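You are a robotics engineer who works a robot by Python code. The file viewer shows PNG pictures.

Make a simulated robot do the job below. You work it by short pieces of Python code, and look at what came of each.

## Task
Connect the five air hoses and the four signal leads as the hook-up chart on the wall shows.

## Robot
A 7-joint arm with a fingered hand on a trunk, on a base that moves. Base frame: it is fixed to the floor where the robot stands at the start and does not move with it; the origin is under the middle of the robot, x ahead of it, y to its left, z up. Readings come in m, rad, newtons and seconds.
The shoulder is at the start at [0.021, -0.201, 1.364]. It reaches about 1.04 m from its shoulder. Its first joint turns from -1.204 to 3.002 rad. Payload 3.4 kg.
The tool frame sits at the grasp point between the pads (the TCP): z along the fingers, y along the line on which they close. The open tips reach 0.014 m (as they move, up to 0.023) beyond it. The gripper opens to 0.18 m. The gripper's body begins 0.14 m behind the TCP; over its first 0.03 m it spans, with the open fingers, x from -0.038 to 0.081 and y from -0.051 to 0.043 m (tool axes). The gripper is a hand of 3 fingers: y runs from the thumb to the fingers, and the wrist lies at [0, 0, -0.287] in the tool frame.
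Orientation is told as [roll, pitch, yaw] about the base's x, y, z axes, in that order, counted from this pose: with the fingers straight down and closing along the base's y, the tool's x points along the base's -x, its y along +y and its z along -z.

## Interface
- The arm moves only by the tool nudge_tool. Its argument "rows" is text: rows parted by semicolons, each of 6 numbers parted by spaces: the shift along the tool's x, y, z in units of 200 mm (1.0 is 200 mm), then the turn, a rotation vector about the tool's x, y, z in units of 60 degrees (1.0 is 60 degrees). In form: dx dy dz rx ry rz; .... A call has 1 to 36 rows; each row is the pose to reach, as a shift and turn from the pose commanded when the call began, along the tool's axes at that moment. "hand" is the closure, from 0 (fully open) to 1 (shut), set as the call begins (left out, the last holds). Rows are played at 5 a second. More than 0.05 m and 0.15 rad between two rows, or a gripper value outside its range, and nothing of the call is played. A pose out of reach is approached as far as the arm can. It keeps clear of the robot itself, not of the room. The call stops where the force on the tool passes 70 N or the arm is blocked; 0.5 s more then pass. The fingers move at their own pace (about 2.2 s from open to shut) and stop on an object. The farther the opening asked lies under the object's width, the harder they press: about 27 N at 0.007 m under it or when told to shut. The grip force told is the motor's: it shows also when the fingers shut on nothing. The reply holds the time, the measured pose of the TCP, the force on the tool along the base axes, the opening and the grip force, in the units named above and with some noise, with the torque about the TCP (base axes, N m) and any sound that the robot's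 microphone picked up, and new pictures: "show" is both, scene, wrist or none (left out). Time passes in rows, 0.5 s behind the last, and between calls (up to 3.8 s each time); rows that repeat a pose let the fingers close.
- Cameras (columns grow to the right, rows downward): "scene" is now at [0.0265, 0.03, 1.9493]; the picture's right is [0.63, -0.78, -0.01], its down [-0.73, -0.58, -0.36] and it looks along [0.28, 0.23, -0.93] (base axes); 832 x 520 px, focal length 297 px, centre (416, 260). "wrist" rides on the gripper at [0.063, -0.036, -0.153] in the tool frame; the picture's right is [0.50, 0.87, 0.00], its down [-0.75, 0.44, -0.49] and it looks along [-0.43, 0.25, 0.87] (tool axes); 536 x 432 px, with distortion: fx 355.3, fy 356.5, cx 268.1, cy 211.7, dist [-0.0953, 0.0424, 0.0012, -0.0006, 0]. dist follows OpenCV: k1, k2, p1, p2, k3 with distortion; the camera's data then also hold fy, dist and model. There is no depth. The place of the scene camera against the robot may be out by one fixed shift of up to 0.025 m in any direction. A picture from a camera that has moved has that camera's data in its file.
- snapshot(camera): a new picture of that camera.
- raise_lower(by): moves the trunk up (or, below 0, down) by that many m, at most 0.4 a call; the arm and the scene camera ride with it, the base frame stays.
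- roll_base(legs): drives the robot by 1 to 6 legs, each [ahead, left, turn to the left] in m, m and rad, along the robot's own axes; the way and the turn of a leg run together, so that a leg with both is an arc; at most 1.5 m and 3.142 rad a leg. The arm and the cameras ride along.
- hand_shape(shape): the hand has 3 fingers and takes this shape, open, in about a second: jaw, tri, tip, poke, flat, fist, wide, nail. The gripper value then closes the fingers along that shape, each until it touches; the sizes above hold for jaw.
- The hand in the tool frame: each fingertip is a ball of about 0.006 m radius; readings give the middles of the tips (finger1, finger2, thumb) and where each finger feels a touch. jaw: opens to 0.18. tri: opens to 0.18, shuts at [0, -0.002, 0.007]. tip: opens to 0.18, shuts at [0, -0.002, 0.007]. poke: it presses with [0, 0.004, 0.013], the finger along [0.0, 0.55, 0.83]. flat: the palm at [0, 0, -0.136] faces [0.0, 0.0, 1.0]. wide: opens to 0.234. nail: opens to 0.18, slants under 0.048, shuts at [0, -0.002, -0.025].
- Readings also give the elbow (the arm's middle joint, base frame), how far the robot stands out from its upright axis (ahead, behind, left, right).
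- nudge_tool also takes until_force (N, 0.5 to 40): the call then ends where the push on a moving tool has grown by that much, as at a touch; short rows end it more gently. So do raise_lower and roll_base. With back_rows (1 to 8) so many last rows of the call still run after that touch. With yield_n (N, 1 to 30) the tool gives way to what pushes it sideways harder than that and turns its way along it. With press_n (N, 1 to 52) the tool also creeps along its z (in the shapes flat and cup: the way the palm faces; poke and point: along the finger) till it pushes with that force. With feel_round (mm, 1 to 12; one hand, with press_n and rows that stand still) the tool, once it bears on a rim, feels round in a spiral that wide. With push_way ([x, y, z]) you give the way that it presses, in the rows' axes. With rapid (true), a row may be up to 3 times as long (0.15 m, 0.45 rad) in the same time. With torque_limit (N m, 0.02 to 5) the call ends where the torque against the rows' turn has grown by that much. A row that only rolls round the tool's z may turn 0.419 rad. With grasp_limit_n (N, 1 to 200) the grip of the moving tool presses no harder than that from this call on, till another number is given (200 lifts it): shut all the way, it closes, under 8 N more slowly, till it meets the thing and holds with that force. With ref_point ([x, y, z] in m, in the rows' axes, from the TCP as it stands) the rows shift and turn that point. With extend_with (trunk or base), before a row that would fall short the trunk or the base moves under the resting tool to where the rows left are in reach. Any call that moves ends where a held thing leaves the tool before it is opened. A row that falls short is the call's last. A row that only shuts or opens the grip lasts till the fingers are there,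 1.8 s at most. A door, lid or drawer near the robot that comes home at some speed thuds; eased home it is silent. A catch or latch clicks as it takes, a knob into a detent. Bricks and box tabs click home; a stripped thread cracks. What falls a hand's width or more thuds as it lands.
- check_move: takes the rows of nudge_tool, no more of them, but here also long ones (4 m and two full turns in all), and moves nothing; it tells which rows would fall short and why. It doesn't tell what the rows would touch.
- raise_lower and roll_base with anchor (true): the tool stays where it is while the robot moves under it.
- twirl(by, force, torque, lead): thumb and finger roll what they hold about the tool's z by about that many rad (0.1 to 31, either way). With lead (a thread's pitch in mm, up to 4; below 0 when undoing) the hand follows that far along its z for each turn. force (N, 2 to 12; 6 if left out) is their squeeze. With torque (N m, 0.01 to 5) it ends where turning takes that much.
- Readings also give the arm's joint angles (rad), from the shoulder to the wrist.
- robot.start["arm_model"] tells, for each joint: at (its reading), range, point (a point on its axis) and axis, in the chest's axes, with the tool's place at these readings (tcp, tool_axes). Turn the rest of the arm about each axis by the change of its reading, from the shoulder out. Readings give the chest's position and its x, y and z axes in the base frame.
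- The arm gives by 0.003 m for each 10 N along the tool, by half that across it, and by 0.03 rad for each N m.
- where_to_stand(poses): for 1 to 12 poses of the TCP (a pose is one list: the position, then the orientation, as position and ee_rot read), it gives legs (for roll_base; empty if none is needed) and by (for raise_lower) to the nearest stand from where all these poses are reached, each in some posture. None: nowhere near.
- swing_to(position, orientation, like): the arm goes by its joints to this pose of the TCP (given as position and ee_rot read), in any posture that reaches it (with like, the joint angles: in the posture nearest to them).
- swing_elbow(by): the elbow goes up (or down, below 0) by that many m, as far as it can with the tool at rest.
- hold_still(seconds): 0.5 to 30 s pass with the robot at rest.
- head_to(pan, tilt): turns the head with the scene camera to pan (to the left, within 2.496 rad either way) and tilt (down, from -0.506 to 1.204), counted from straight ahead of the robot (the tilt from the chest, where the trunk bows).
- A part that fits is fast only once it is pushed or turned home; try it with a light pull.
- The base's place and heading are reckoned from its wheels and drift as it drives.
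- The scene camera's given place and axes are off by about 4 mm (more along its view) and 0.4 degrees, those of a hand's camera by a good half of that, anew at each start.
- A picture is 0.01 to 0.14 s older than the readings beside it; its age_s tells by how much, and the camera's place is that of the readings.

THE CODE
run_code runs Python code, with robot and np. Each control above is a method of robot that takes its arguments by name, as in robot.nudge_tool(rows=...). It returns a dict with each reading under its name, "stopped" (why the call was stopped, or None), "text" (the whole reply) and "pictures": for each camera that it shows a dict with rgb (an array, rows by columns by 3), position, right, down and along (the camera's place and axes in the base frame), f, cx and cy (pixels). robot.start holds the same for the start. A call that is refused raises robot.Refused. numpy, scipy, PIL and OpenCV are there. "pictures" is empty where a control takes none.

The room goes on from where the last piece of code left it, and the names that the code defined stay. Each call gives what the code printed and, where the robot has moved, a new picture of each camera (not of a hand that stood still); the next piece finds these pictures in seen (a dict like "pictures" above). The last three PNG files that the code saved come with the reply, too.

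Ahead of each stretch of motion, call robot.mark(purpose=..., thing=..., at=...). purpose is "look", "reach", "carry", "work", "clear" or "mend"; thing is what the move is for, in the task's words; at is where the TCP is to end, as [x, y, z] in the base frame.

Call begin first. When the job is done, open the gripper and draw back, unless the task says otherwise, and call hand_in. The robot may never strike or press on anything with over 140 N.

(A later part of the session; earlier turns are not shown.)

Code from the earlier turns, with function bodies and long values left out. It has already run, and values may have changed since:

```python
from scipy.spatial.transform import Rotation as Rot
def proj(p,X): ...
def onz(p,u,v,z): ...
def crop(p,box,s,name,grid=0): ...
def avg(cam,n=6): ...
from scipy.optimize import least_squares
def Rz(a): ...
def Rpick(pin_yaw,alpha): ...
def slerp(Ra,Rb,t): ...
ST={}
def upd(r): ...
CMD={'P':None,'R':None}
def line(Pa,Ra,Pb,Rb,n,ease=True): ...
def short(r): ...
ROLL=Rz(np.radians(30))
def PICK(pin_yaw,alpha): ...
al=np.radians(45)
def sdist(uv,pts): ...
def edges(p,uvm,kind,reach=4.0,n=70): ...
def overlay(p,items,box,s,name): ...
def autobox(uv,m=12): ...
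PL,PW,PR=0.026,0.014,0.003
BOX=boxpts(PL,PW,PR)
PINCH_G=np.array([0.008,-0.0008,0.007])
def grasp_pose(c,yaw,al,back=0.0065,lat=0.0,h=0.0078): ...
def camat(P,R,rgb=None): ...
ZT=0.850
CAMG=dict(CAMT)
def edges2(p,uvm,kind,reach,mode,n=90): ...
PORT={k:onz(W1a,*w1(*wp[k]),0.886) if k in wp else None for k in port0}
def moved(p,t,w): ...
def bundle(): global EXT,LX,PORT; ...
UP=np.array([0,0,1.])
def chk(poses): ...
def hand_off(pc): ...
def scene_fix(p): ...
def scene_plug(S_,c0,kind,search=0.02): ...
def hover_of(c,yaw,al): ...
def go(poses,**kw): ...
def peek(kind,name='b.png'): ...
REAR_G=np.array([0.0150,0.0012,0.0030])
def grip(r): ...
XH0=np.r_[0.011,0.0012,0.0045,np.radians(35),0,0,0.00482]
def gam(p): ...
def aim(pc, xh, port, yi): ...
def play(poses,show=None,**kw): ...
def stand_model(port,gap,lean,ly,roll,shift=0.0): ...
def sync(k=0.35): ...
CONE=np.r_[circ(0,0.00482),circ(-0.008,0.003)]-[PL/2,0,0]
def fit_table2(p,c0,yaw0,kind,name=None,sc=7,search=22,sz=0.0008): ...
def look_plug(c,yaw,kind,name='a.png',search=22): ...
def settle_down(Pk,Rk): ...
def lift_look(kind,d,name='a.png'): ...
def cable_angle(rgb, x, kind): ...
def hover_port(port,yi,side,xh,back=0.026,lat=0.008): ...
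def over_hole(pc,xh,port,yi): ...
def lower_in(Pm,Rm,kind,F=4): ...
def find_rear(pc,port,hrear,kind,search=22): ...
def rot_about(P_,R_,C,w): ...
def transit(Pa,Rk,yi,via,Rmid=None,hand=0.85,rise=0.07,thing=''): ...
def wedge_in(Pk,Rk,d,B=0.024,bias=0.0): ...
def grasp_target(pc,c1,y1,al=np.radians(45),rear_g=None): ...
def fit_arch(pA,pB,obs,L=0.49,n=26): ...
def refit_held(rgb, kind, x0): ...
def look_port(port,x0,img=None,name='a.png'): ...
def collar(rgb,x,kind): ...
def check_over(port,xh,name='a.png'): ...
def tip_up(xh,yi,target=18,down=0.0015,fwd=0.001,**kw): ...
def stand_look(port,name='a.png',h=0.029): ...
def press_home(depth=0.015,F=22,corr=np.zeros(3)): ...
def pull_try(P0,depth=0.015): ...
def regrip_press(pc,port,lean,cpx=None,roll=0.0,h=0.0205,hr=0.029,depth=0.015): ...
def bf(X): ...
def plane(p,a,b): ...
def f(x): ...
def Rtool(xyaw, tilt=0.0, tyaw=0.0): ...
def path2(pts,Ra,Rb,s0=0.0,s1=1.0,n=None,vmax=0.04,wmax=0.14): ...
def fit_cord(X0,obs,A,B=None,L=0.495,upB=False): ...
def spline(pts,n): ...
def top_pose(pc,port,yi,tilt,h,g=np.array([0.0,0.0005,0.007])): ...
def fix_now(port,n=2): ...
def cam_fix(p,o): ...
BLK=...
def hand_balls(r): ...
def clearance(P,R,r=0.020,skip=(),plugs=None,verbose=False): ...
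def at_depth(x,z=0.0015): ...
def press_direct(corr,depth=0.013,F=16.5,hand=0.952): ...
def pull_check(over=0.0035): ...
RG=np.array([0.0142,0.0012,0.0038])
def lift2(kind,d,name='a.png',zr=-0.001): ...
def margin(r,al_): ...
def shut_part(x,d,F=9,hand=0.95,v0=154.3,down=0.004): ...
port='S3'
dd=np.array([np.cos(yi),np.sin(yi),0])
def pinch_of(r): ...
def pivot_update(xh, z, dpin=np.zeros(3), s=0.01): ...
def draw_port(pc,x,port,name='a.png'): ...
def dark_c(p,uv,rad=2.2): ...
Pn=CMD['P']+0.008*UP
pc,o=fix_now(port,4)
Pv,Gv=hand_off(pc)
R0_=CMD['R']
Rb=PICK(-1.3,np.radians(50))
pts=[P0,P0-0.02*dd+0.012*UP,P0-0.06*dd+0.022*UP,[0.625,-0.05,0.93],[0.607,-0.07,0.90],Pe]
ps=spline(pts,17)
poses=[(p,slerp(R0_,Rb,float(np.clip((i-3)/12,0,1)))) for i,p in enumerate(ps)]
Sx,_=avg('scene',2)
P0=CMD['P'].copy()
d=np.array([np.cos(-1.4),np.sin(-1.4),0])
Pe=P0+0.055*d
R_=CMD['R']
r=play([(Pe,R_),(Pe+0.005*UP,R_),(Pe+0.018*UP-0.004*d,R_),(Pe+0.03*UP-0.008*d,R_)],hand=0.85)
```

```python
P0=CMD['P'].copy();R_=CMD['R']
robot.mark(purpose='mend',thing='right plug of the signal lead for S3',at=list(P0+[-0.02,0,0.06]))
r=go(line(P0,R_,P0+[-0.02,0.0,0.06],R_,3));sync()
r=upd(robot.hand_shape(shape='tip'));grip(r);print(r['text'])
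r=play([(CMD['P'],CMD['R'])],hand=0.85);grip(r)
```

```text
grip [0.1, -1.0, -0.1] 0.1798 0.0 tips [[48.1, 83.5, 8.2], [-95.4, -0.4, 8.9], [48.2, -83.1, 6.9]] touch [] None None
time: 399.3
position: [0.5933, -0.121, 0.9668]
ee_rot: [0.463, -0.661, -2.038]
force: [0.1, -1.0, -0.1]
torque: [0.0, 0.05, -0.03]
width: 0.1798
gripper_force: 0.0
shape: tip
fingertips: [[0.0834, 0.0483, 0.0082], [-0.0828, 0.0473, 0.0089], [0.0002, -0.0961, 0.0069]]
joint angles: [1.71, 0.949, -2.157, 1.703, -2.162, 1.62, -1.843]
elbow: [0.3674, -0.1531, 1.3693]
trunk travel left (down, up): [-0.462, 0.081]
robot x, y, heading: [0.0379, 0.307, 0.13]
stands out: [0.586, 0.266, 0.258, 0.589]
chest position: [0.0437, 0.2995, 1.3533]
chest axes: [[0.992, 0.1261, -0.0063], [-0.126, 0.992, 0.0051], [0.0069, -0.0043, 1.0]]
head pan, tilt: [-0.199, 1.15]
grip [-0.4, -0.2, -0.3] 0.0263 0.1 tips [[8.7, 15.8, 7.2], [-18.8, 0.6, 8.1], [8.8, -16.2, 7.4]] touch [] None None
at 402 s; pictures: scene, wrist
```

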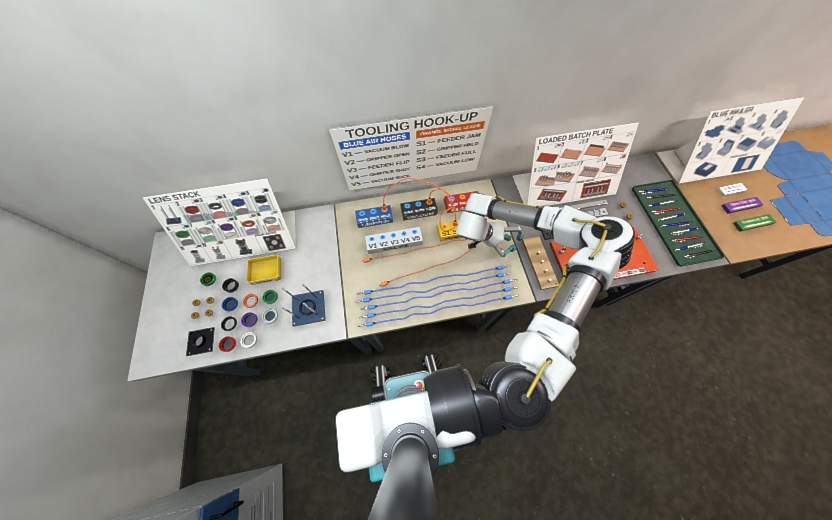

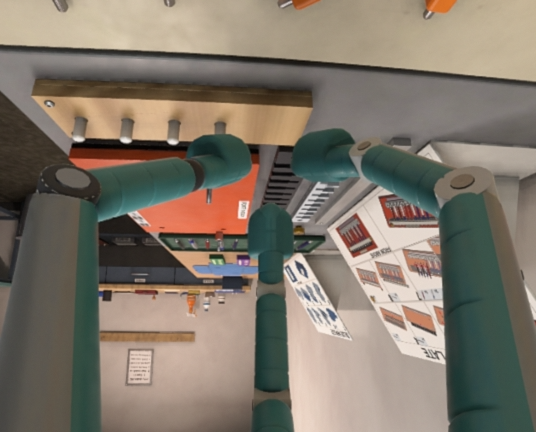

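```python
Sx,_=avg('scene',4);S_=scene_fix(Sx);crop(gam(Sx),(350,170,530,300),7,'a.png',10)
W_=seen['wrist'];print(onz(W_,303,0,0.857))
c,yy,sz=scene_plug(S_,np.array([0.505,0.375]),'o',0.03);print('o4L',c,yy+np.pi/2)
```

```text
[ 0.6115 -0.1143  0.857 ]
o4L [0.5007 0.3741 0.857 ] 1.956869346760406
at 402 s; pictures: a.png
```

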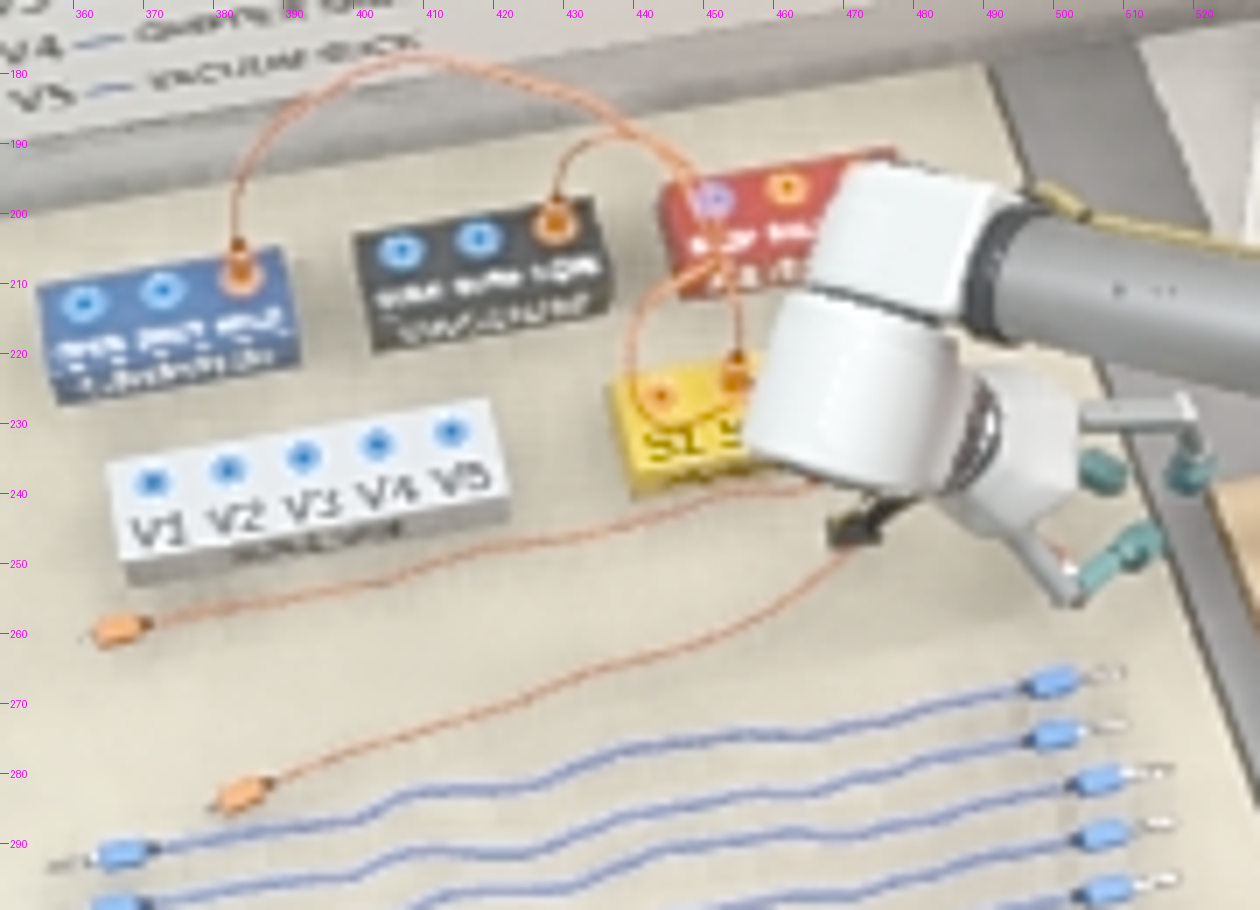

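```python
c=np.array([0.605,-0.120,0.857])
for yw in (-1.7,-1.85,-2.0,-2.15):
    Pa,Rk,Pk=hover_of(c,yw,al);print(yw,clearance(Pk,Rk),chk([(Pa,Rk),(Pk,Rk)]))
yaw=-1.85;Pa,Rk,Pk=hover_of(c,yaw,al)
robot.mark(purpose='reach',thing='right plug of the signal lead for S3',at=list(Pk))
r=go(path2([CMD['P'],Pa+0.03*UP,Pa],CMD['R'],Rk,0,0.9),hand=0.84);sync()
pc,c1,y1=look_plug(c,-2.15,'o',search=30)
```

```text
-1.7 (0.0148, 'f1 mid / block') every row is in reach
-1.85 (0.0143, 'f1 prox / block') every row is in reach
-2.0 (0.0182, 'f1 prox / block') every row is in reach
-2.15 (0.0229, 'camera / block') every row is in reach
plug [ 0.6128 -0.1066  0.8572] -2.311 res 0.47 21 ports []
at 404 s; pictures: scene, wrist, a.png
```

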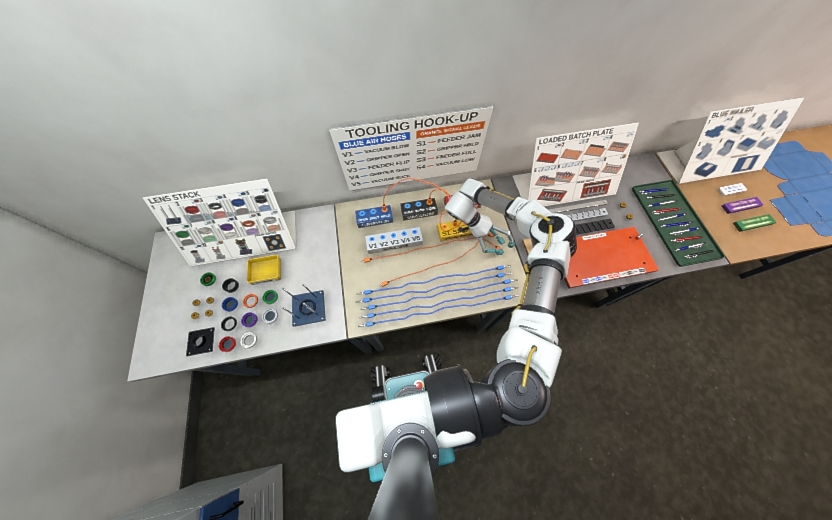

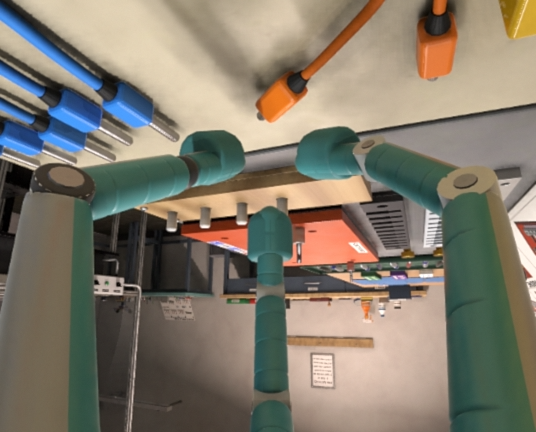

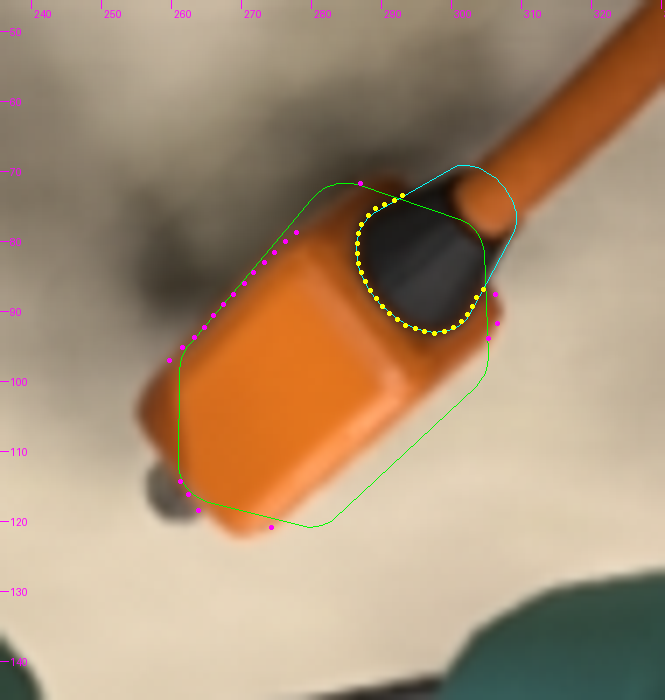

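```python
def fit_rolled(p,c0,yaw0,kind,rolls=(-0.7,-0.35,0,0.35,0.7),name='a.png'):
    best=None
    for r0 in rolls:
        Rm_=lambda x:Rz(x[3])@Rot.from_euler('y',x[5]).as_matrix()@Rot.from_euler('x',x[4]).as_matrix()
        mb=lambda x:proj(p,x[:3]+BOX@Rm_(x).T);mc=lambda x:proj(p,x[:3]+CONE@Rm_(x).T)
        x=np.r_[c0,yaw0,r0,0.0];x[2]=ZT+0.007+0.002*abs(np.sin(2*r0))
        # keep the collar on its sight ray
        d=np.array([np.cos(yaw0),np.sin(yaw0),0]);u=proj(p,c0-d*PL/2)[0];x[:3]=onz(p,*u,x[2])+d*PL/2
        for reach in (6,5,3,2,1.5):
            E=edges(p,mb(x),kind,reach);C=edges2(p,mc(x),kind,reach,'cone',50)
            if len(E)<8: break
            low=lambda x:(x[:3]+BOX@Rm_(x).T)[:,2].min()-ZT
            x=least_squares(lambda x:np.r_[sdist(mb(x),E),sdist(mc(x),C),low(x)/0.0008,x[5]*6,(x[3]-yaw0)*2],x,loss='soft_l1' if reach>3 else 'cauchy',f_scale=0.6,x_scale=[1e-3]*3+[.02]*3).x
        sc=(np.abs(sdist(mb(x),E))<0.6).sum() if len(E) else 0
        if best is None or sc>best[0]: best=(sc,x.copy(),E,C,mb(x),mc(x))
    sc,x,E,C,a,b=best
    if name: overlay(p,[('hull',a,(0,255,0)),('hull',b,(0,255,255)),('pts',E,(255,0,255)),('pts',C,(255,255,0))],autobox(a,25),7,name)
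    print('plug',x[:3],'yaw',round(x[3],3),'roll/pitch',np.degrees(x[4:6]).round(1),sc);return x
xr=fit_rolled(pc,c1,y1-0.05,'o')
for yw in (xr[3],xr[3]+0.12,xr[3]+0.25):
    Pk,Rk,d=grasp_target(pc,np.r_[xr[:2],0.857],yw);print(round(yw,2),clearance(Pk,Rk),chk([(Pk,Rk)]))
```

```text
plug [ 0.6123 -0.1041  0.8588] yaw -2.378 roll/pitch [-46.8  -1.1] 62
-2.38 (0.0078, 'camera / S4') every row is in reach
-2.26 (0.0193, 'camera / S2') every row is in reach
-2.13 (0.0109, 'camera / S2') every row is in reach
at 404 s; pictures: scene, wrist, a.png
```

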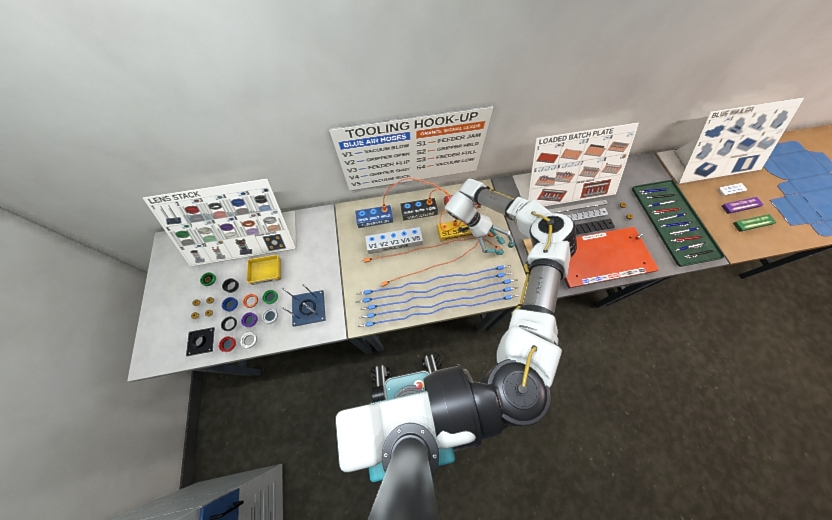

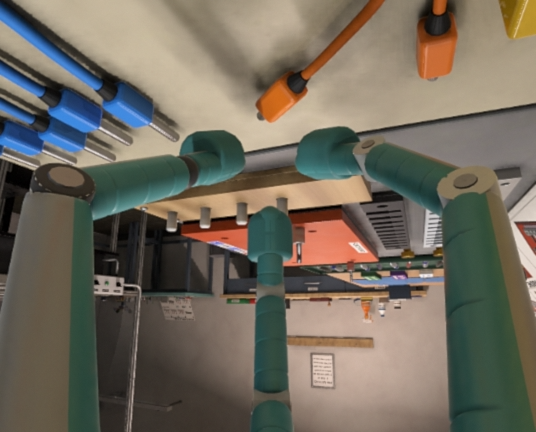

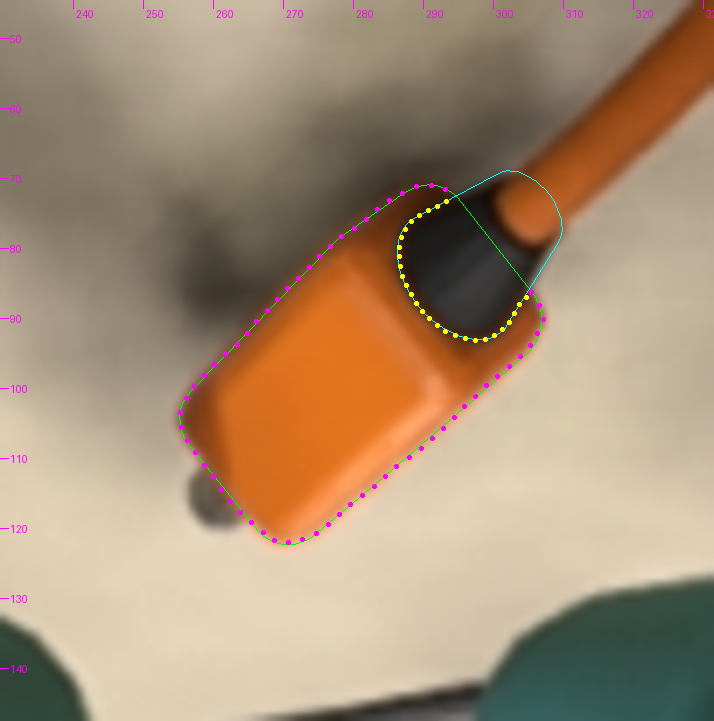

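```python
for a_ in (45,52,56,60,64):
  for r_ in (0.0185,0.0205):
    B,N=hand_balls(r_);G=Rpick(0,np.radians(a_));X=B[:,:3]@G.T;low=X[:,2]-B[:,3]
    side=[i for i,n in enumerate(N) if n[:2]=='th'];f2=[i for i,n in enumerate(N) if n[:2]=='f2']
    h=-low[side].min();i=f2[np.argmin(low[f2])];ns=N.index('th nose')
    print(a_,r_,'TCP h',round(h,4),'side nose h',round(X[ns,2]+h,4),'roof h',round(low[i]+h,4),N[i],'ahead of side nose',round(X[i,0]-X[ns,0],4),'side nose fwd of TCP',round(X[ns,0],4))
```

```text
45 0.0185 TCP h 0.0196 side nose h 0.0082 roof h 0.0218 f2 nose ahead of side nose 0.0196 side nose fwd of TCP -0.0016
45 0.0205 TCP h 0.0204 side nose h 0.0082 roof h 0.0239 f2 nose ahead of side nose 0.0217 side nose fwd of TCP -0.0023
52 0.0185 TCP h 0.0187 side nose h 0.0075 roof h 0.0186 f2 nose ahead of side nose 0.0219 side nose fwd of TCP -0.003
52 0.0205 TCP h 0.0193 side nose h 0.0075 roof h 0.0204 f2 nose ahead of side nose 0.0242 side nose fwd of TCP -0.0038
56 0.0185 TCP h 0.0181 side nose h 0.0071 roof h 0.0166 f2 nose ahead of side nose 0.023 side nose fwd of TCP -0.0038
56 0.0205 TCP h 0.0187 side nose h 0.0071 roof h 0.0183 f2 nose ahead of side nose 0.0255 side nose fwd of TCP -0.0046
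60 0.0185 TCP h 0.0175 side nose h 0.0068 roof h 0.0147 f2 nose ahead of side nose 0.024 side nose fwd of TCP -0.0045
60 0.0205 TCP h 0.018 side nose h 0.0068 roof h 0.0162 f2 nose ahead of side nose 0.0266 side nose fwd of TCP -0.0054
64 0.0185 TCP h 0.0168 side nose h 0.0065 roof h 0.0126 f2 nose ahead of side nose 0.0249 side nose fwd of TCP -0.0052
64 0.0205 TCP h 0.0172 side nose h 0.0065 roof h 0.0139 f2 nose ahead of side nose 0.0276 side nose fwd of TCP -0.0061
at 404 s; pictures: none, as the robot has not moved
```

```python
import inspect
print(REAR_G,XH0,RG,al,ROLL,CAMG)
for k,v in PORT.items(): print(k,v,bf(v))
print(BLK)
print(short(ST['r']))
```

```text
[0.015  0.0012 0.003 ] [0.011  0.0012 0.0045 0.6109 0.     0.     0.0048] [0.0142 0.0012 0.0038] 0.7853981633974483 [[ 0.866 -0.5    0.   ]
 [ 0.5    0.866  0.   ]
 [ 0.     0.     1.   ]] {'position': array([ 0.0726,  0.    , -0.153 ]), 'right': array([0., 1., 0.]), 'down': array([-0.8707,  0.    , -0.4917]), 'along': array([-0.4918,  0.0004,  0.8707]), 'f': 355.3, 'fy': 356.5, 'cx': 268.1, 'cy': 211.7, 'dist': array([-0.0953,  0.0424,  0.0012, -0.0006,  0.    ])}
V1 [0.683  0.4167 0.8917] [-0.1298  0.2663  0.8917]
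V2 [0.6882 0.373  0.8917] [-0.1298  0.2223  0.8917]
V3 [0.6934 0.3293 0.8917] [-0.1299  0.1783  0.8917]
V4 [0.6986 0.2856 0.8917] [-0.1299  0.1343  0.8917]
V5 [0.7038 0.2419 0.8917] [-0.1299  0.0903  0.8917]
S1 [0.7184 0.1168 0.8917] [-0.1302 -0.0357  0.8917]
S2 [0.7236 0.0731 0.8917] [-0.1302 -0.0798  0.8917]
S3 [0.7288 0.0294 0.8917] [-0.1302 -0.1238  0.8917]
S4 [ 0.734  -0.0143  0.8917] [-0.1302 -0.1678  0.8917]
OPEN [0.8092 0.4566 0.8917] [0.0002 0.2909 0.8917]
SHUT [0.8149 0.4089 0.8917] [0.0001 0.2429 0.8917]
HELD [0.8205 0.3612 0.8917] [0.0001 0.1949 0.8917]
SUCK [0.8322 0.263  0.8917] [0.0001 0.096  0.8917]
BLOW [0.8378 0.2153 0.8917] [0.0001 0.048  0.8917]
LOW [0.8435 0.1677 0.8917] [0.     0.     0.8917]
FLIP [0.8549 0.0693 0.8917] [-0.0003 -0.0991  0.8917]
FULL [0.8605 0.0216 0.8917] [-0.0003 -0.1471  0.8917]
JAM [ 0.8662 -0.0261  0.8917] [-0.0003 -0.1951  0.8917]
[(-0.175, -0.109, 0.067, 0.287), (-0.175, -0.109, -0.19, -0.01), (-0.044, 0.019, -0.027, 0.123), (-0.044, 0.019, -0.223, -0.073), (-0.044, 0.019, 0.168, 0.318)]
time: 403.7
position: [0.6067, -0.1042, 0.9061]
ee_rot: [0.462, -0.665, -2.533]
force: [0.0, 0.7, 0.7]
torque: [-0.02, 0.02, 0.01]
width: 0.0288
gripper_force: 0.1
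fingertips: [[0.0183, 0.0094, 0.0075], [-0.0175, 0.0103, 0.0066], [0.0004, -0.0209, 0.0068]]
joint angles: [1.478, 0.703, -2.042, 1.143, -1.916, 1.679, -1.688]
joints allow a turn about the tool's z of: [4.887, -1.222]
at 404 s; pictures: none, as the robot has not moved
```

```python
S_,_=avg('scene',4);Wa,_=avg('wrist',4)
crop(S_,(250,60,750,400),2.6,'a.png',20)
crop(Wa,(0,0,536,432),2,'b.png',20)
```

```text
at 404 s; pictures: a.png, b.png
```

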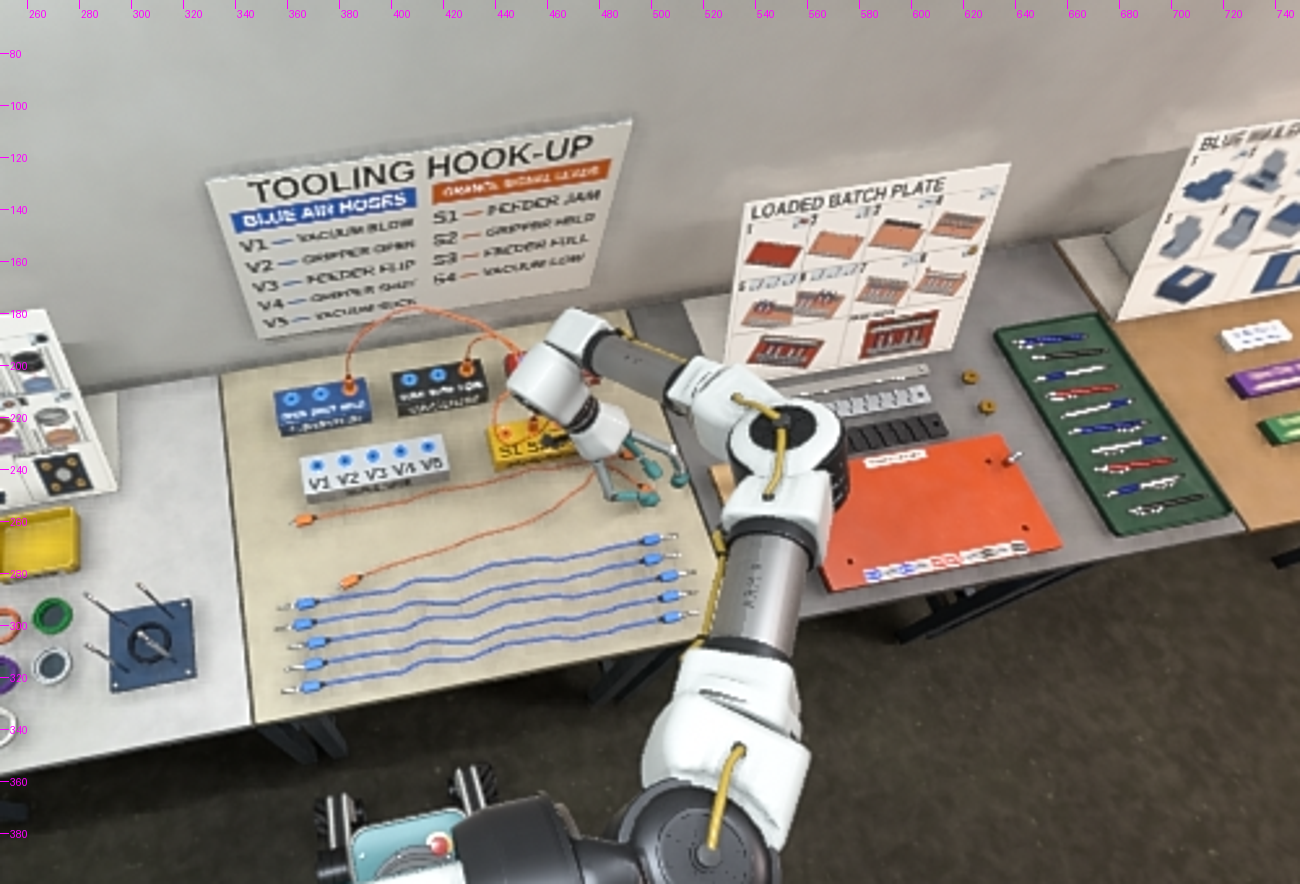

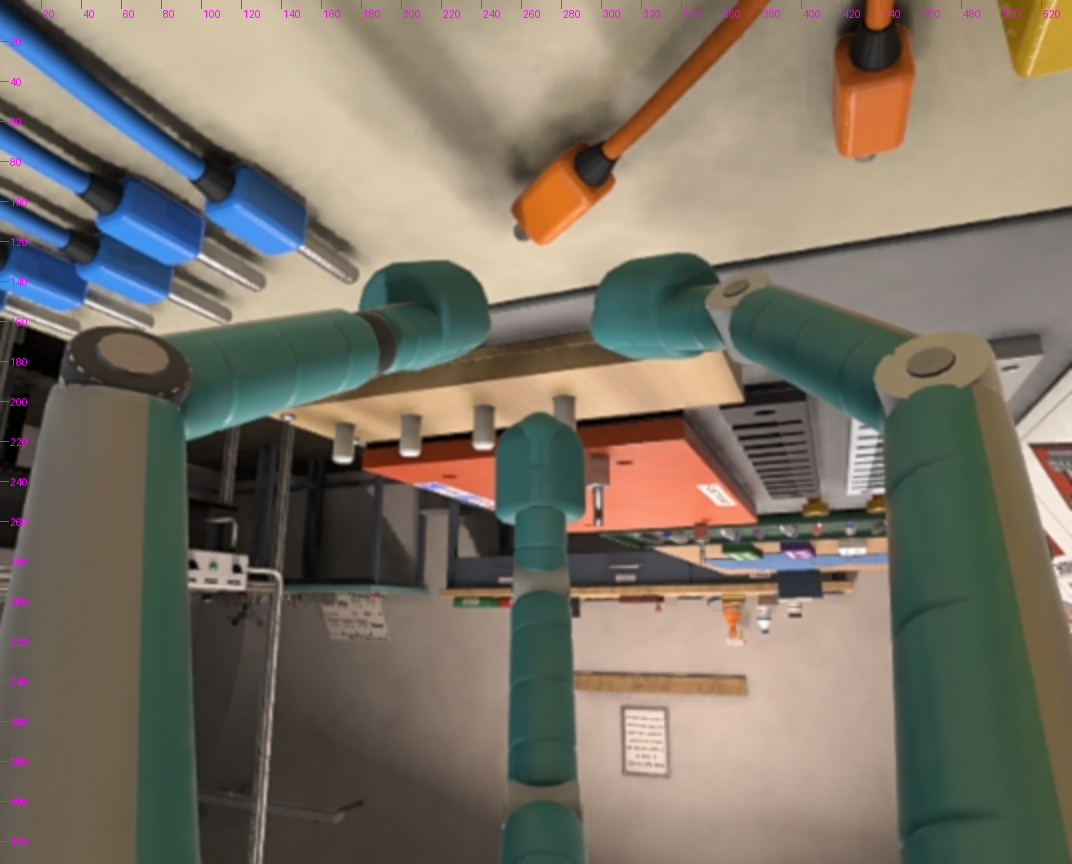

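```python
crop(gam(Wa),(235,40,335,140),9,'a.png',10)
print(xr)
```

```text
[ 0.6123 -0.1041  0.8588 -2.3781 -0.8161 -0.019 ]
at 404 s; pictures: a.png
```

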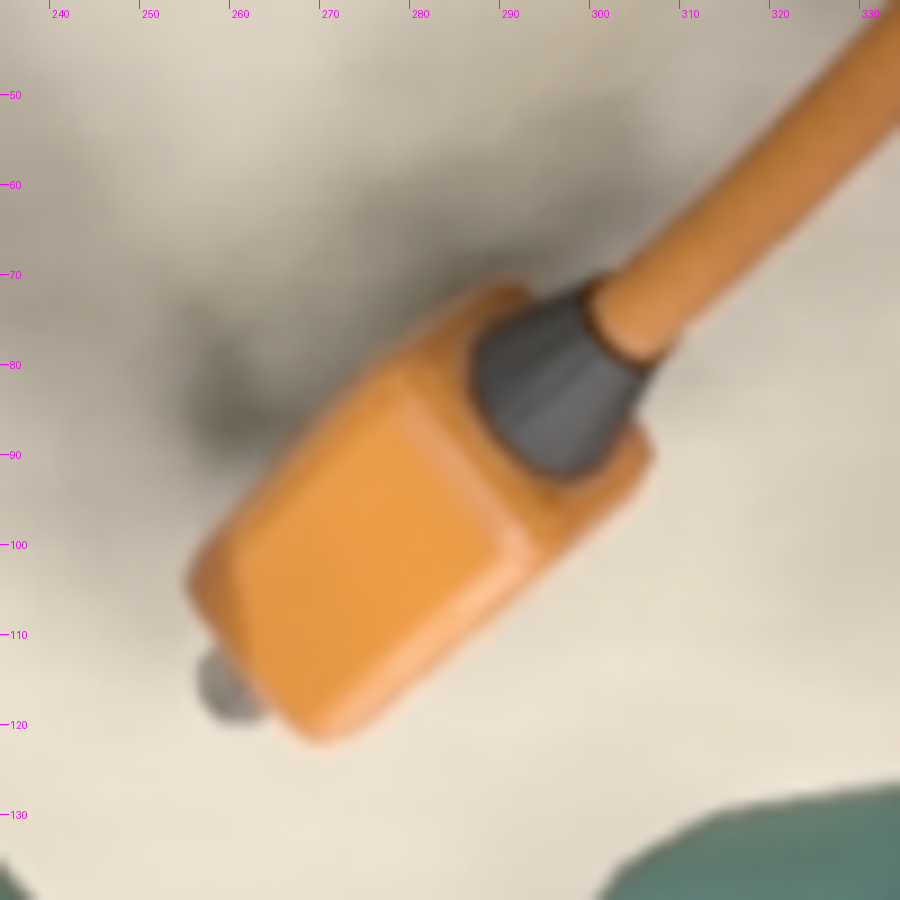

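```python
c=xr[:3].copy()
def noses(P,R,r):
    G=R@ROLL.T
    return [P+G@np.array([r*np.cos(a),r*np.sin(a),0.007]) for a in (np.radians(60),np.pi,np.radians(-60))]
def lowest(P,R,r):
    B,N=hand_balls(r);X=P+B[:,:3]@(R@ROLL.T).T;z=X[:,2]-B[:,3]-ZT
    return {k:round(min(zz for zz,n in zip(z,N) if n.startswith(k))*1000,1) for k in ('f1','f2','th')}
for a in (45,50,55,62):
    row=[]
    for y in (-2.38,-2.25,-2.1,-2.0,-1.85):
        Pk,Rk=grasp_pose(c,y,np.radians(a),back=0.0065,h=0.0088 if a<50 else 0.0075)
        row.append(clearance(Pk,Rk,0.0186))
    print(a,row)
for a in (45,55,60,62,65):
    R_=PICK(-2.3,np.radians(a));n=noses(np.zeros(3),R_,0.0186);P=np.array([0,0,ZT-n[0][2]])
    print(a,lowest(P,R_,0.0186),(n[1]-n[0])[2])
print(PINCH_G, BOX.max(0), len(BOX))
print(np.array(ST['r']['fingertips'])@ROLL.T)
```

```text
45 [(0.0058, 'camera / S4'), (0.0195, 'camera / S2'), (0.0112, 'camera / S2'), (0.0068, 'f1 prox / block'), (-0.001, 'f1 mid / block')]
50 [(0.0082, 'camera / S4 collar'), (0.0228, 'camera / S4 collar'), (0.0184, 'f1 prox / block'), (0.012, 'f1 mid / block'), (0.004, 'f1 mid / block')]
55 [(0.0164, 'camera / S4 collar'), (0.0277, 'camera / S4 collar'), (0.025, 'f1 mid / block'), (0.0177, 'f1 mid / block'), (0.0105, 'f1 mid / block')]
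62 [(0.0327, 'camera / S4 collar'), (0.0403, 'camera / S4 collar'), (0.033, 'f1 mid / block'), (0.0267, 'f1 mid / block'), (0.02, 'f1 mid / block')]
45 {'f1': np.float64(-8.2), 'f2': np.float64(13.7), 'th': np.float64(-8.2)} 0.019728279195104677
55 {'f1': np.float64(-7.2), 'f2': np.float64(10.0), 'th': np.float64(-7.2)} 0.01600278257419419
60 {'f1': np.float64(-6.8), 'f2': np.float64(8.0), 'th': np.float64(-6.8)} 0.013950000000000004
62 {'f1': np.float64(-6.6), 'f2': np.float64(7.1), 'th': np.float64(-6.6)} 0.013098256601726357
65 {'f1': np.float64(-6.4), 'f2': np.float64(5.8), 'th': np.float64(-6.4)} 0.011791049502565515
[ 0.008  -0.0008  0.007 ] [0.013 0.007 0.007] 400
[[ 0.0111  0.0173  0.0075]
 [-0.0203  0.0002  0.0066]
 [ 0.0108 -0.0179  0.0068]]
at 404 s; pictures: none, as the robot has not moved
```

```python
def f2_pose(c,yaw,s,l,z,alpha,r,hy=None):
    # pose that puts finger2's nose s from the plug's rear, l to its left, z over the table
    d=np.array([np.cos(yaw),np.sin(yaw),0]);lf=np.array([-d[1],d[0],0]);G=Rpick(yaw if hy is None else hy,alpha)
    X=np.r_[c[:2],ZT+z]+(s-PL/2)*d+l*lf
    return X-G@np.array([-r,0.0012,0.007]),G@ROLL
P1,R1=f2_pose(c,xr[3],0.019,-0.0065,0.029,np.radians(62),0.0186,-2.33)
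print(P1,CMD['P'],clearance(P1,R1,0.0186),lowest(P1,R1,0.0186))
robot.mark(purpose='mend',thing='orange signal lead plug lying on its edge',at=P1.tolist())
poses=path2([CMD['P'],0.5*(CMD['P']+P1)+0.008*UP,P1],CMD['R'],R1,0,0.9,n=7)
print([ (min(lowest(P,R,0.02).values()),clearance(P,R,0.02)[0]) for P,R in poses])
r=go(poses,hand=0.86);grip(r)
Wa,_=avg('wrist',4);pn=camat(CMD['P'],CMD['R']);Cm=np.stack([pn['right'],pn['down'],pn['along']],1);pn=moved(pn,Cm@EXT[:3],Cm@EXT[3:]);pn['rgb']=Wa['rgb']
x2=fit_rolled(pn,c,xr[3],'o',rolls=(-0.8,-0.4,0.4))
print(hand_off(pn)[0]-CMD['P'],ST['P']-CMD['P'])
crop(gam(Wa),(200,90,340,220),7,'b.png',10)
```

```text
[ 0.6162 -0.0884  0.8764] [ 0.6071 -0.1041  0.9059] (0.0401, 'f1 mid / block') {'f1': np.float64(9.3), 'f2': np.float64(23.0), 'th': np.float64(9.3)}
[(np.float64(34.6), 0.0344), (np.float64(32.2), 0.036), (np.float64(28.4), 0.0378), (np.float64(23.5), 0.0399), (np.float64(17.9), 0.0419), (np.float64(12.7), 0.0429), (np.float64(9.0), 0.0401)]
grip [0.5, -0.3, 0.2] 0.0261 0.1 tips [[9.7, 17.7, 6.9], [-18.6, -0.7, 7.3], [9.2, -16.2, 7.0]] touch [] None None
plug [ 0.6102 -0.1038  0.8585] yaw -2.37 roll/pitch [42.6 -0. ] 46
[-0.0016 -0.001  -0.0011] [0.0027 0.0018 0.0006]
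at 406 s; pictures: scene, wrist, a.png, b.png
```

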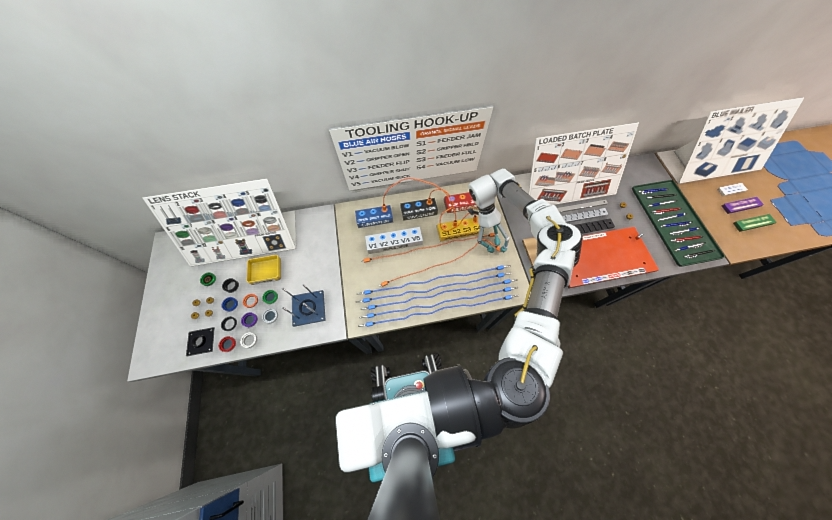

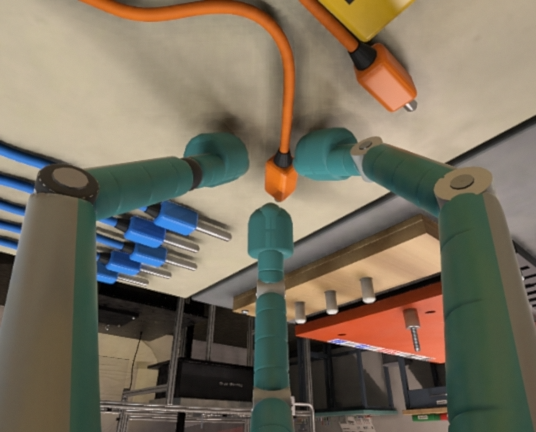

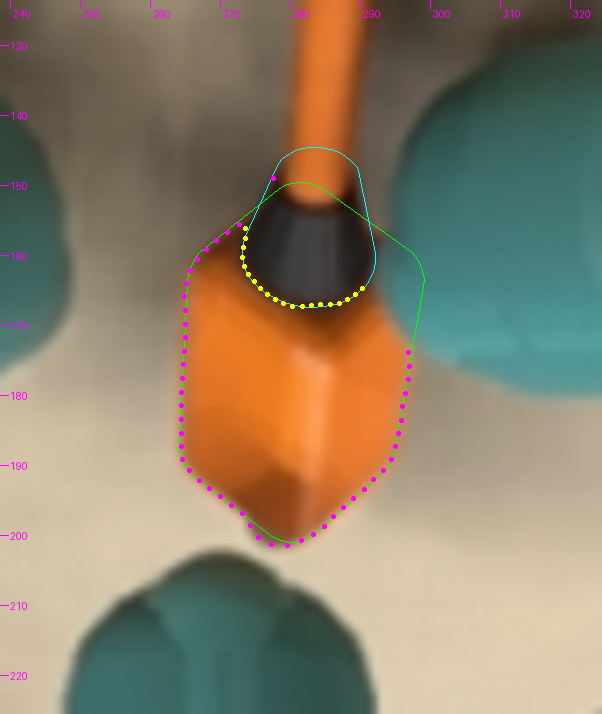

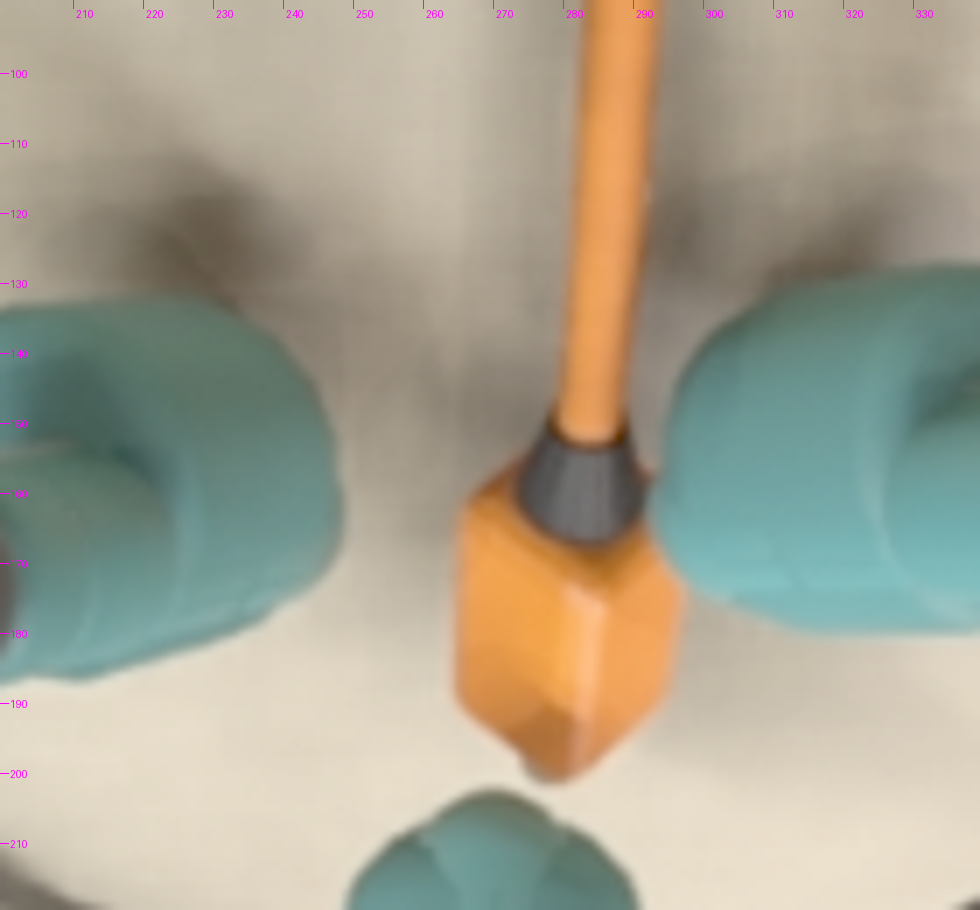

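```python
def cmd_frame(pn,X): return X+(CMD['P']-hand_off(pn)[0])*np.array([1,1,0])
c2=cmd_frame(pn,x2[:3]);print(c2)
a62=np.radians(62)
poses=[f2_pose(c2,x2[3],0.019,l,z,a62,0.0188,-2.33) for l,z in ((-0.0065,0.0245),(-0.0062,0.0212),(-0.003,0.021),(0.0005,0.0209),(0.0035,0.0207),(0.006,0.0205))]
robot.mark(purpose='mend',thing='orange signal lead plug lying on its edge',at=poses[-1][0].tolist())
r=play(poses,until_force=6);grip(r)
def nomcam(n=4):
    Wa,_=avg('wrist',n);pn=camat(CMD['P'],CMD['R']);Cm=np.stack([pn['right'],pn['down'],pn['along']],1);pn=moved(pn,Cm@EXT[:3],Cm@EXT[3:]);pn['rgb']=Wa['rgb'];return pn
pn=nomcam()
lf=np.array([-np.sin(x2[3]),np.cos(x2[3]),0])
x3=fit_rolled(pn,x2[:3]+0.006*lf,x2[3],'o',rolls=(-0.4,0,0.4))
crop(gam(pn),(200,90,340,220),7,'b.png',10)
```

```text
[ 0.6118 -0.1028  0.8585]
grip [-1.8, 0.3, 4.2] 0.0259 0.0 tips [[8.7, 16.0, 6.2], [-18.6, -0.7, 7.3], [9.2, -16.2, 7.0]] touch [[12.3, 13.8, 14.6], None, [13.4, -15.0, 14.4]] None None
plug [ 0.6132 -0.1109  0.8544] yaw -2.333 roll/pitch [ 2.7 -0.5] 50
at 407 s; pictures: scene, wrist, a.png, b.png
```

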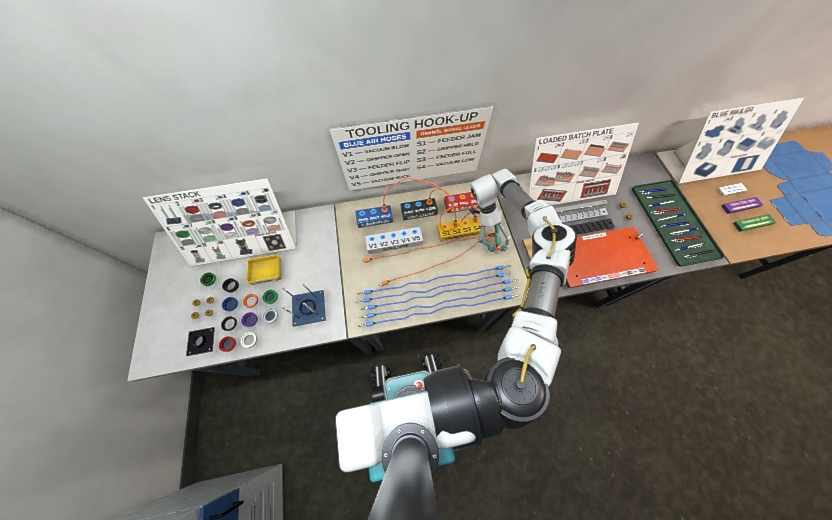

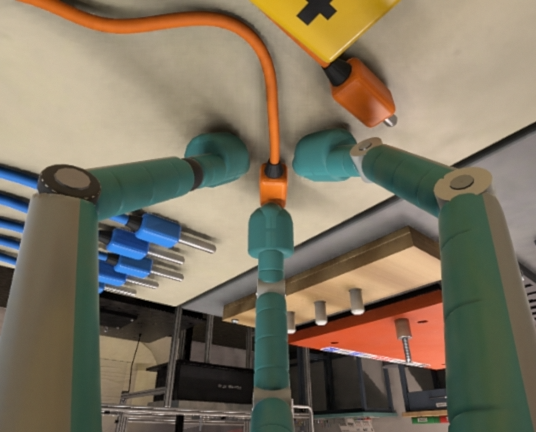

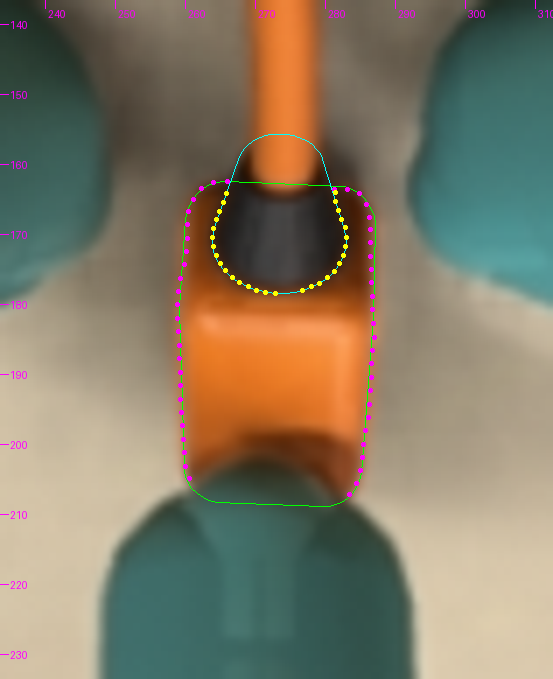

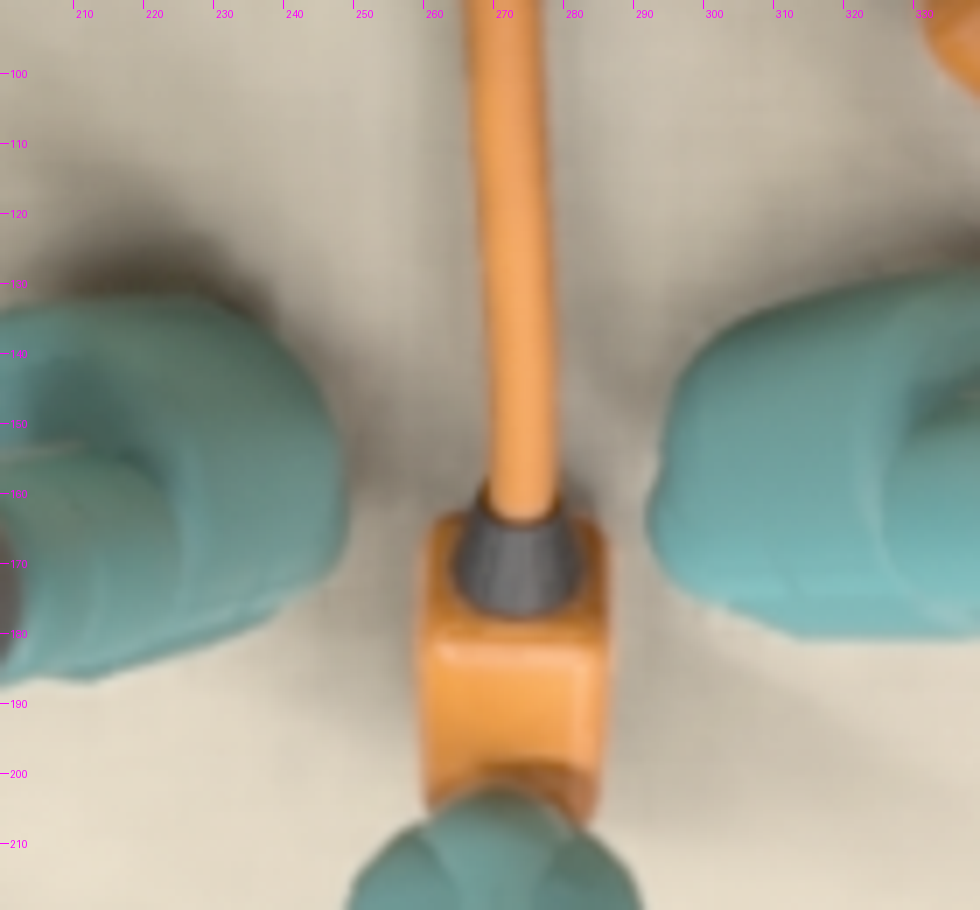

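```python
Pk,Rk,d=grasp_target(pn,x3[:3],x3[3]+0.03)
print(Pk,CMD['P'],clearance(Pk,Rk,0.0186))
robot.mark(purpose='reach',thing='orange signal lead plug for S3',at=Pk.tolist())
P0,R0_=CMD['P'].copy(),CMD['R']
poses=[(P0+(Pk-P0)*s+0.0028*UP*min(1,s*3),slerp(R0_,Rk,s)) for s in (0.12,0.4,0.72,1.0)]
print([lowest(P,R,0.0186) for P,R in poses])
r=play(poses+[(Pk+0.0003*UP,Rk),(Pk-0.0005*UP,Rk)]);grip(r)
x=peek('o','a.png')
crop(gam(avg('wrist',2)[0]),(200,90,340,220),7,'b.png',10)
```

```text
[ 0.617  -0.1058  0.87  ] [ 0.6245 -0.0961  0.8679] (0.0101, 'camera / S4')
[{'f1': np.float64(1.6), 'f2': np.float64(16.4), 'th': np.float64(1.6)}, {'f1': np.float64(3.3), 'f2': np.float64(20.4), 'th': np.float64(3.2)}, {'f1': np.float64(3.2), 'f2': np.float64(22.9), 'th': np.float64(3.1)}, {'f1': np.float64(3.1), 'f2': np.float64(25.0), 'th': np.float64(3.1)}]
grip [-1.1, 0.9, 2.5] 0.0244 0.2 tips [[8.7, 16.0, 6.2], [-19.4, -0.9, 6.8], [9.8, -16.0, 7.8]] touch [None, None, [13.2, -14.9, 14.0]] None None
before shut: rear [ 0.0137 -0.0012  0.0012] [45.1 -2.2 27.1] 0.08 118 32
at 409 s; pictures: scene, wrist, a.png, b.png
```

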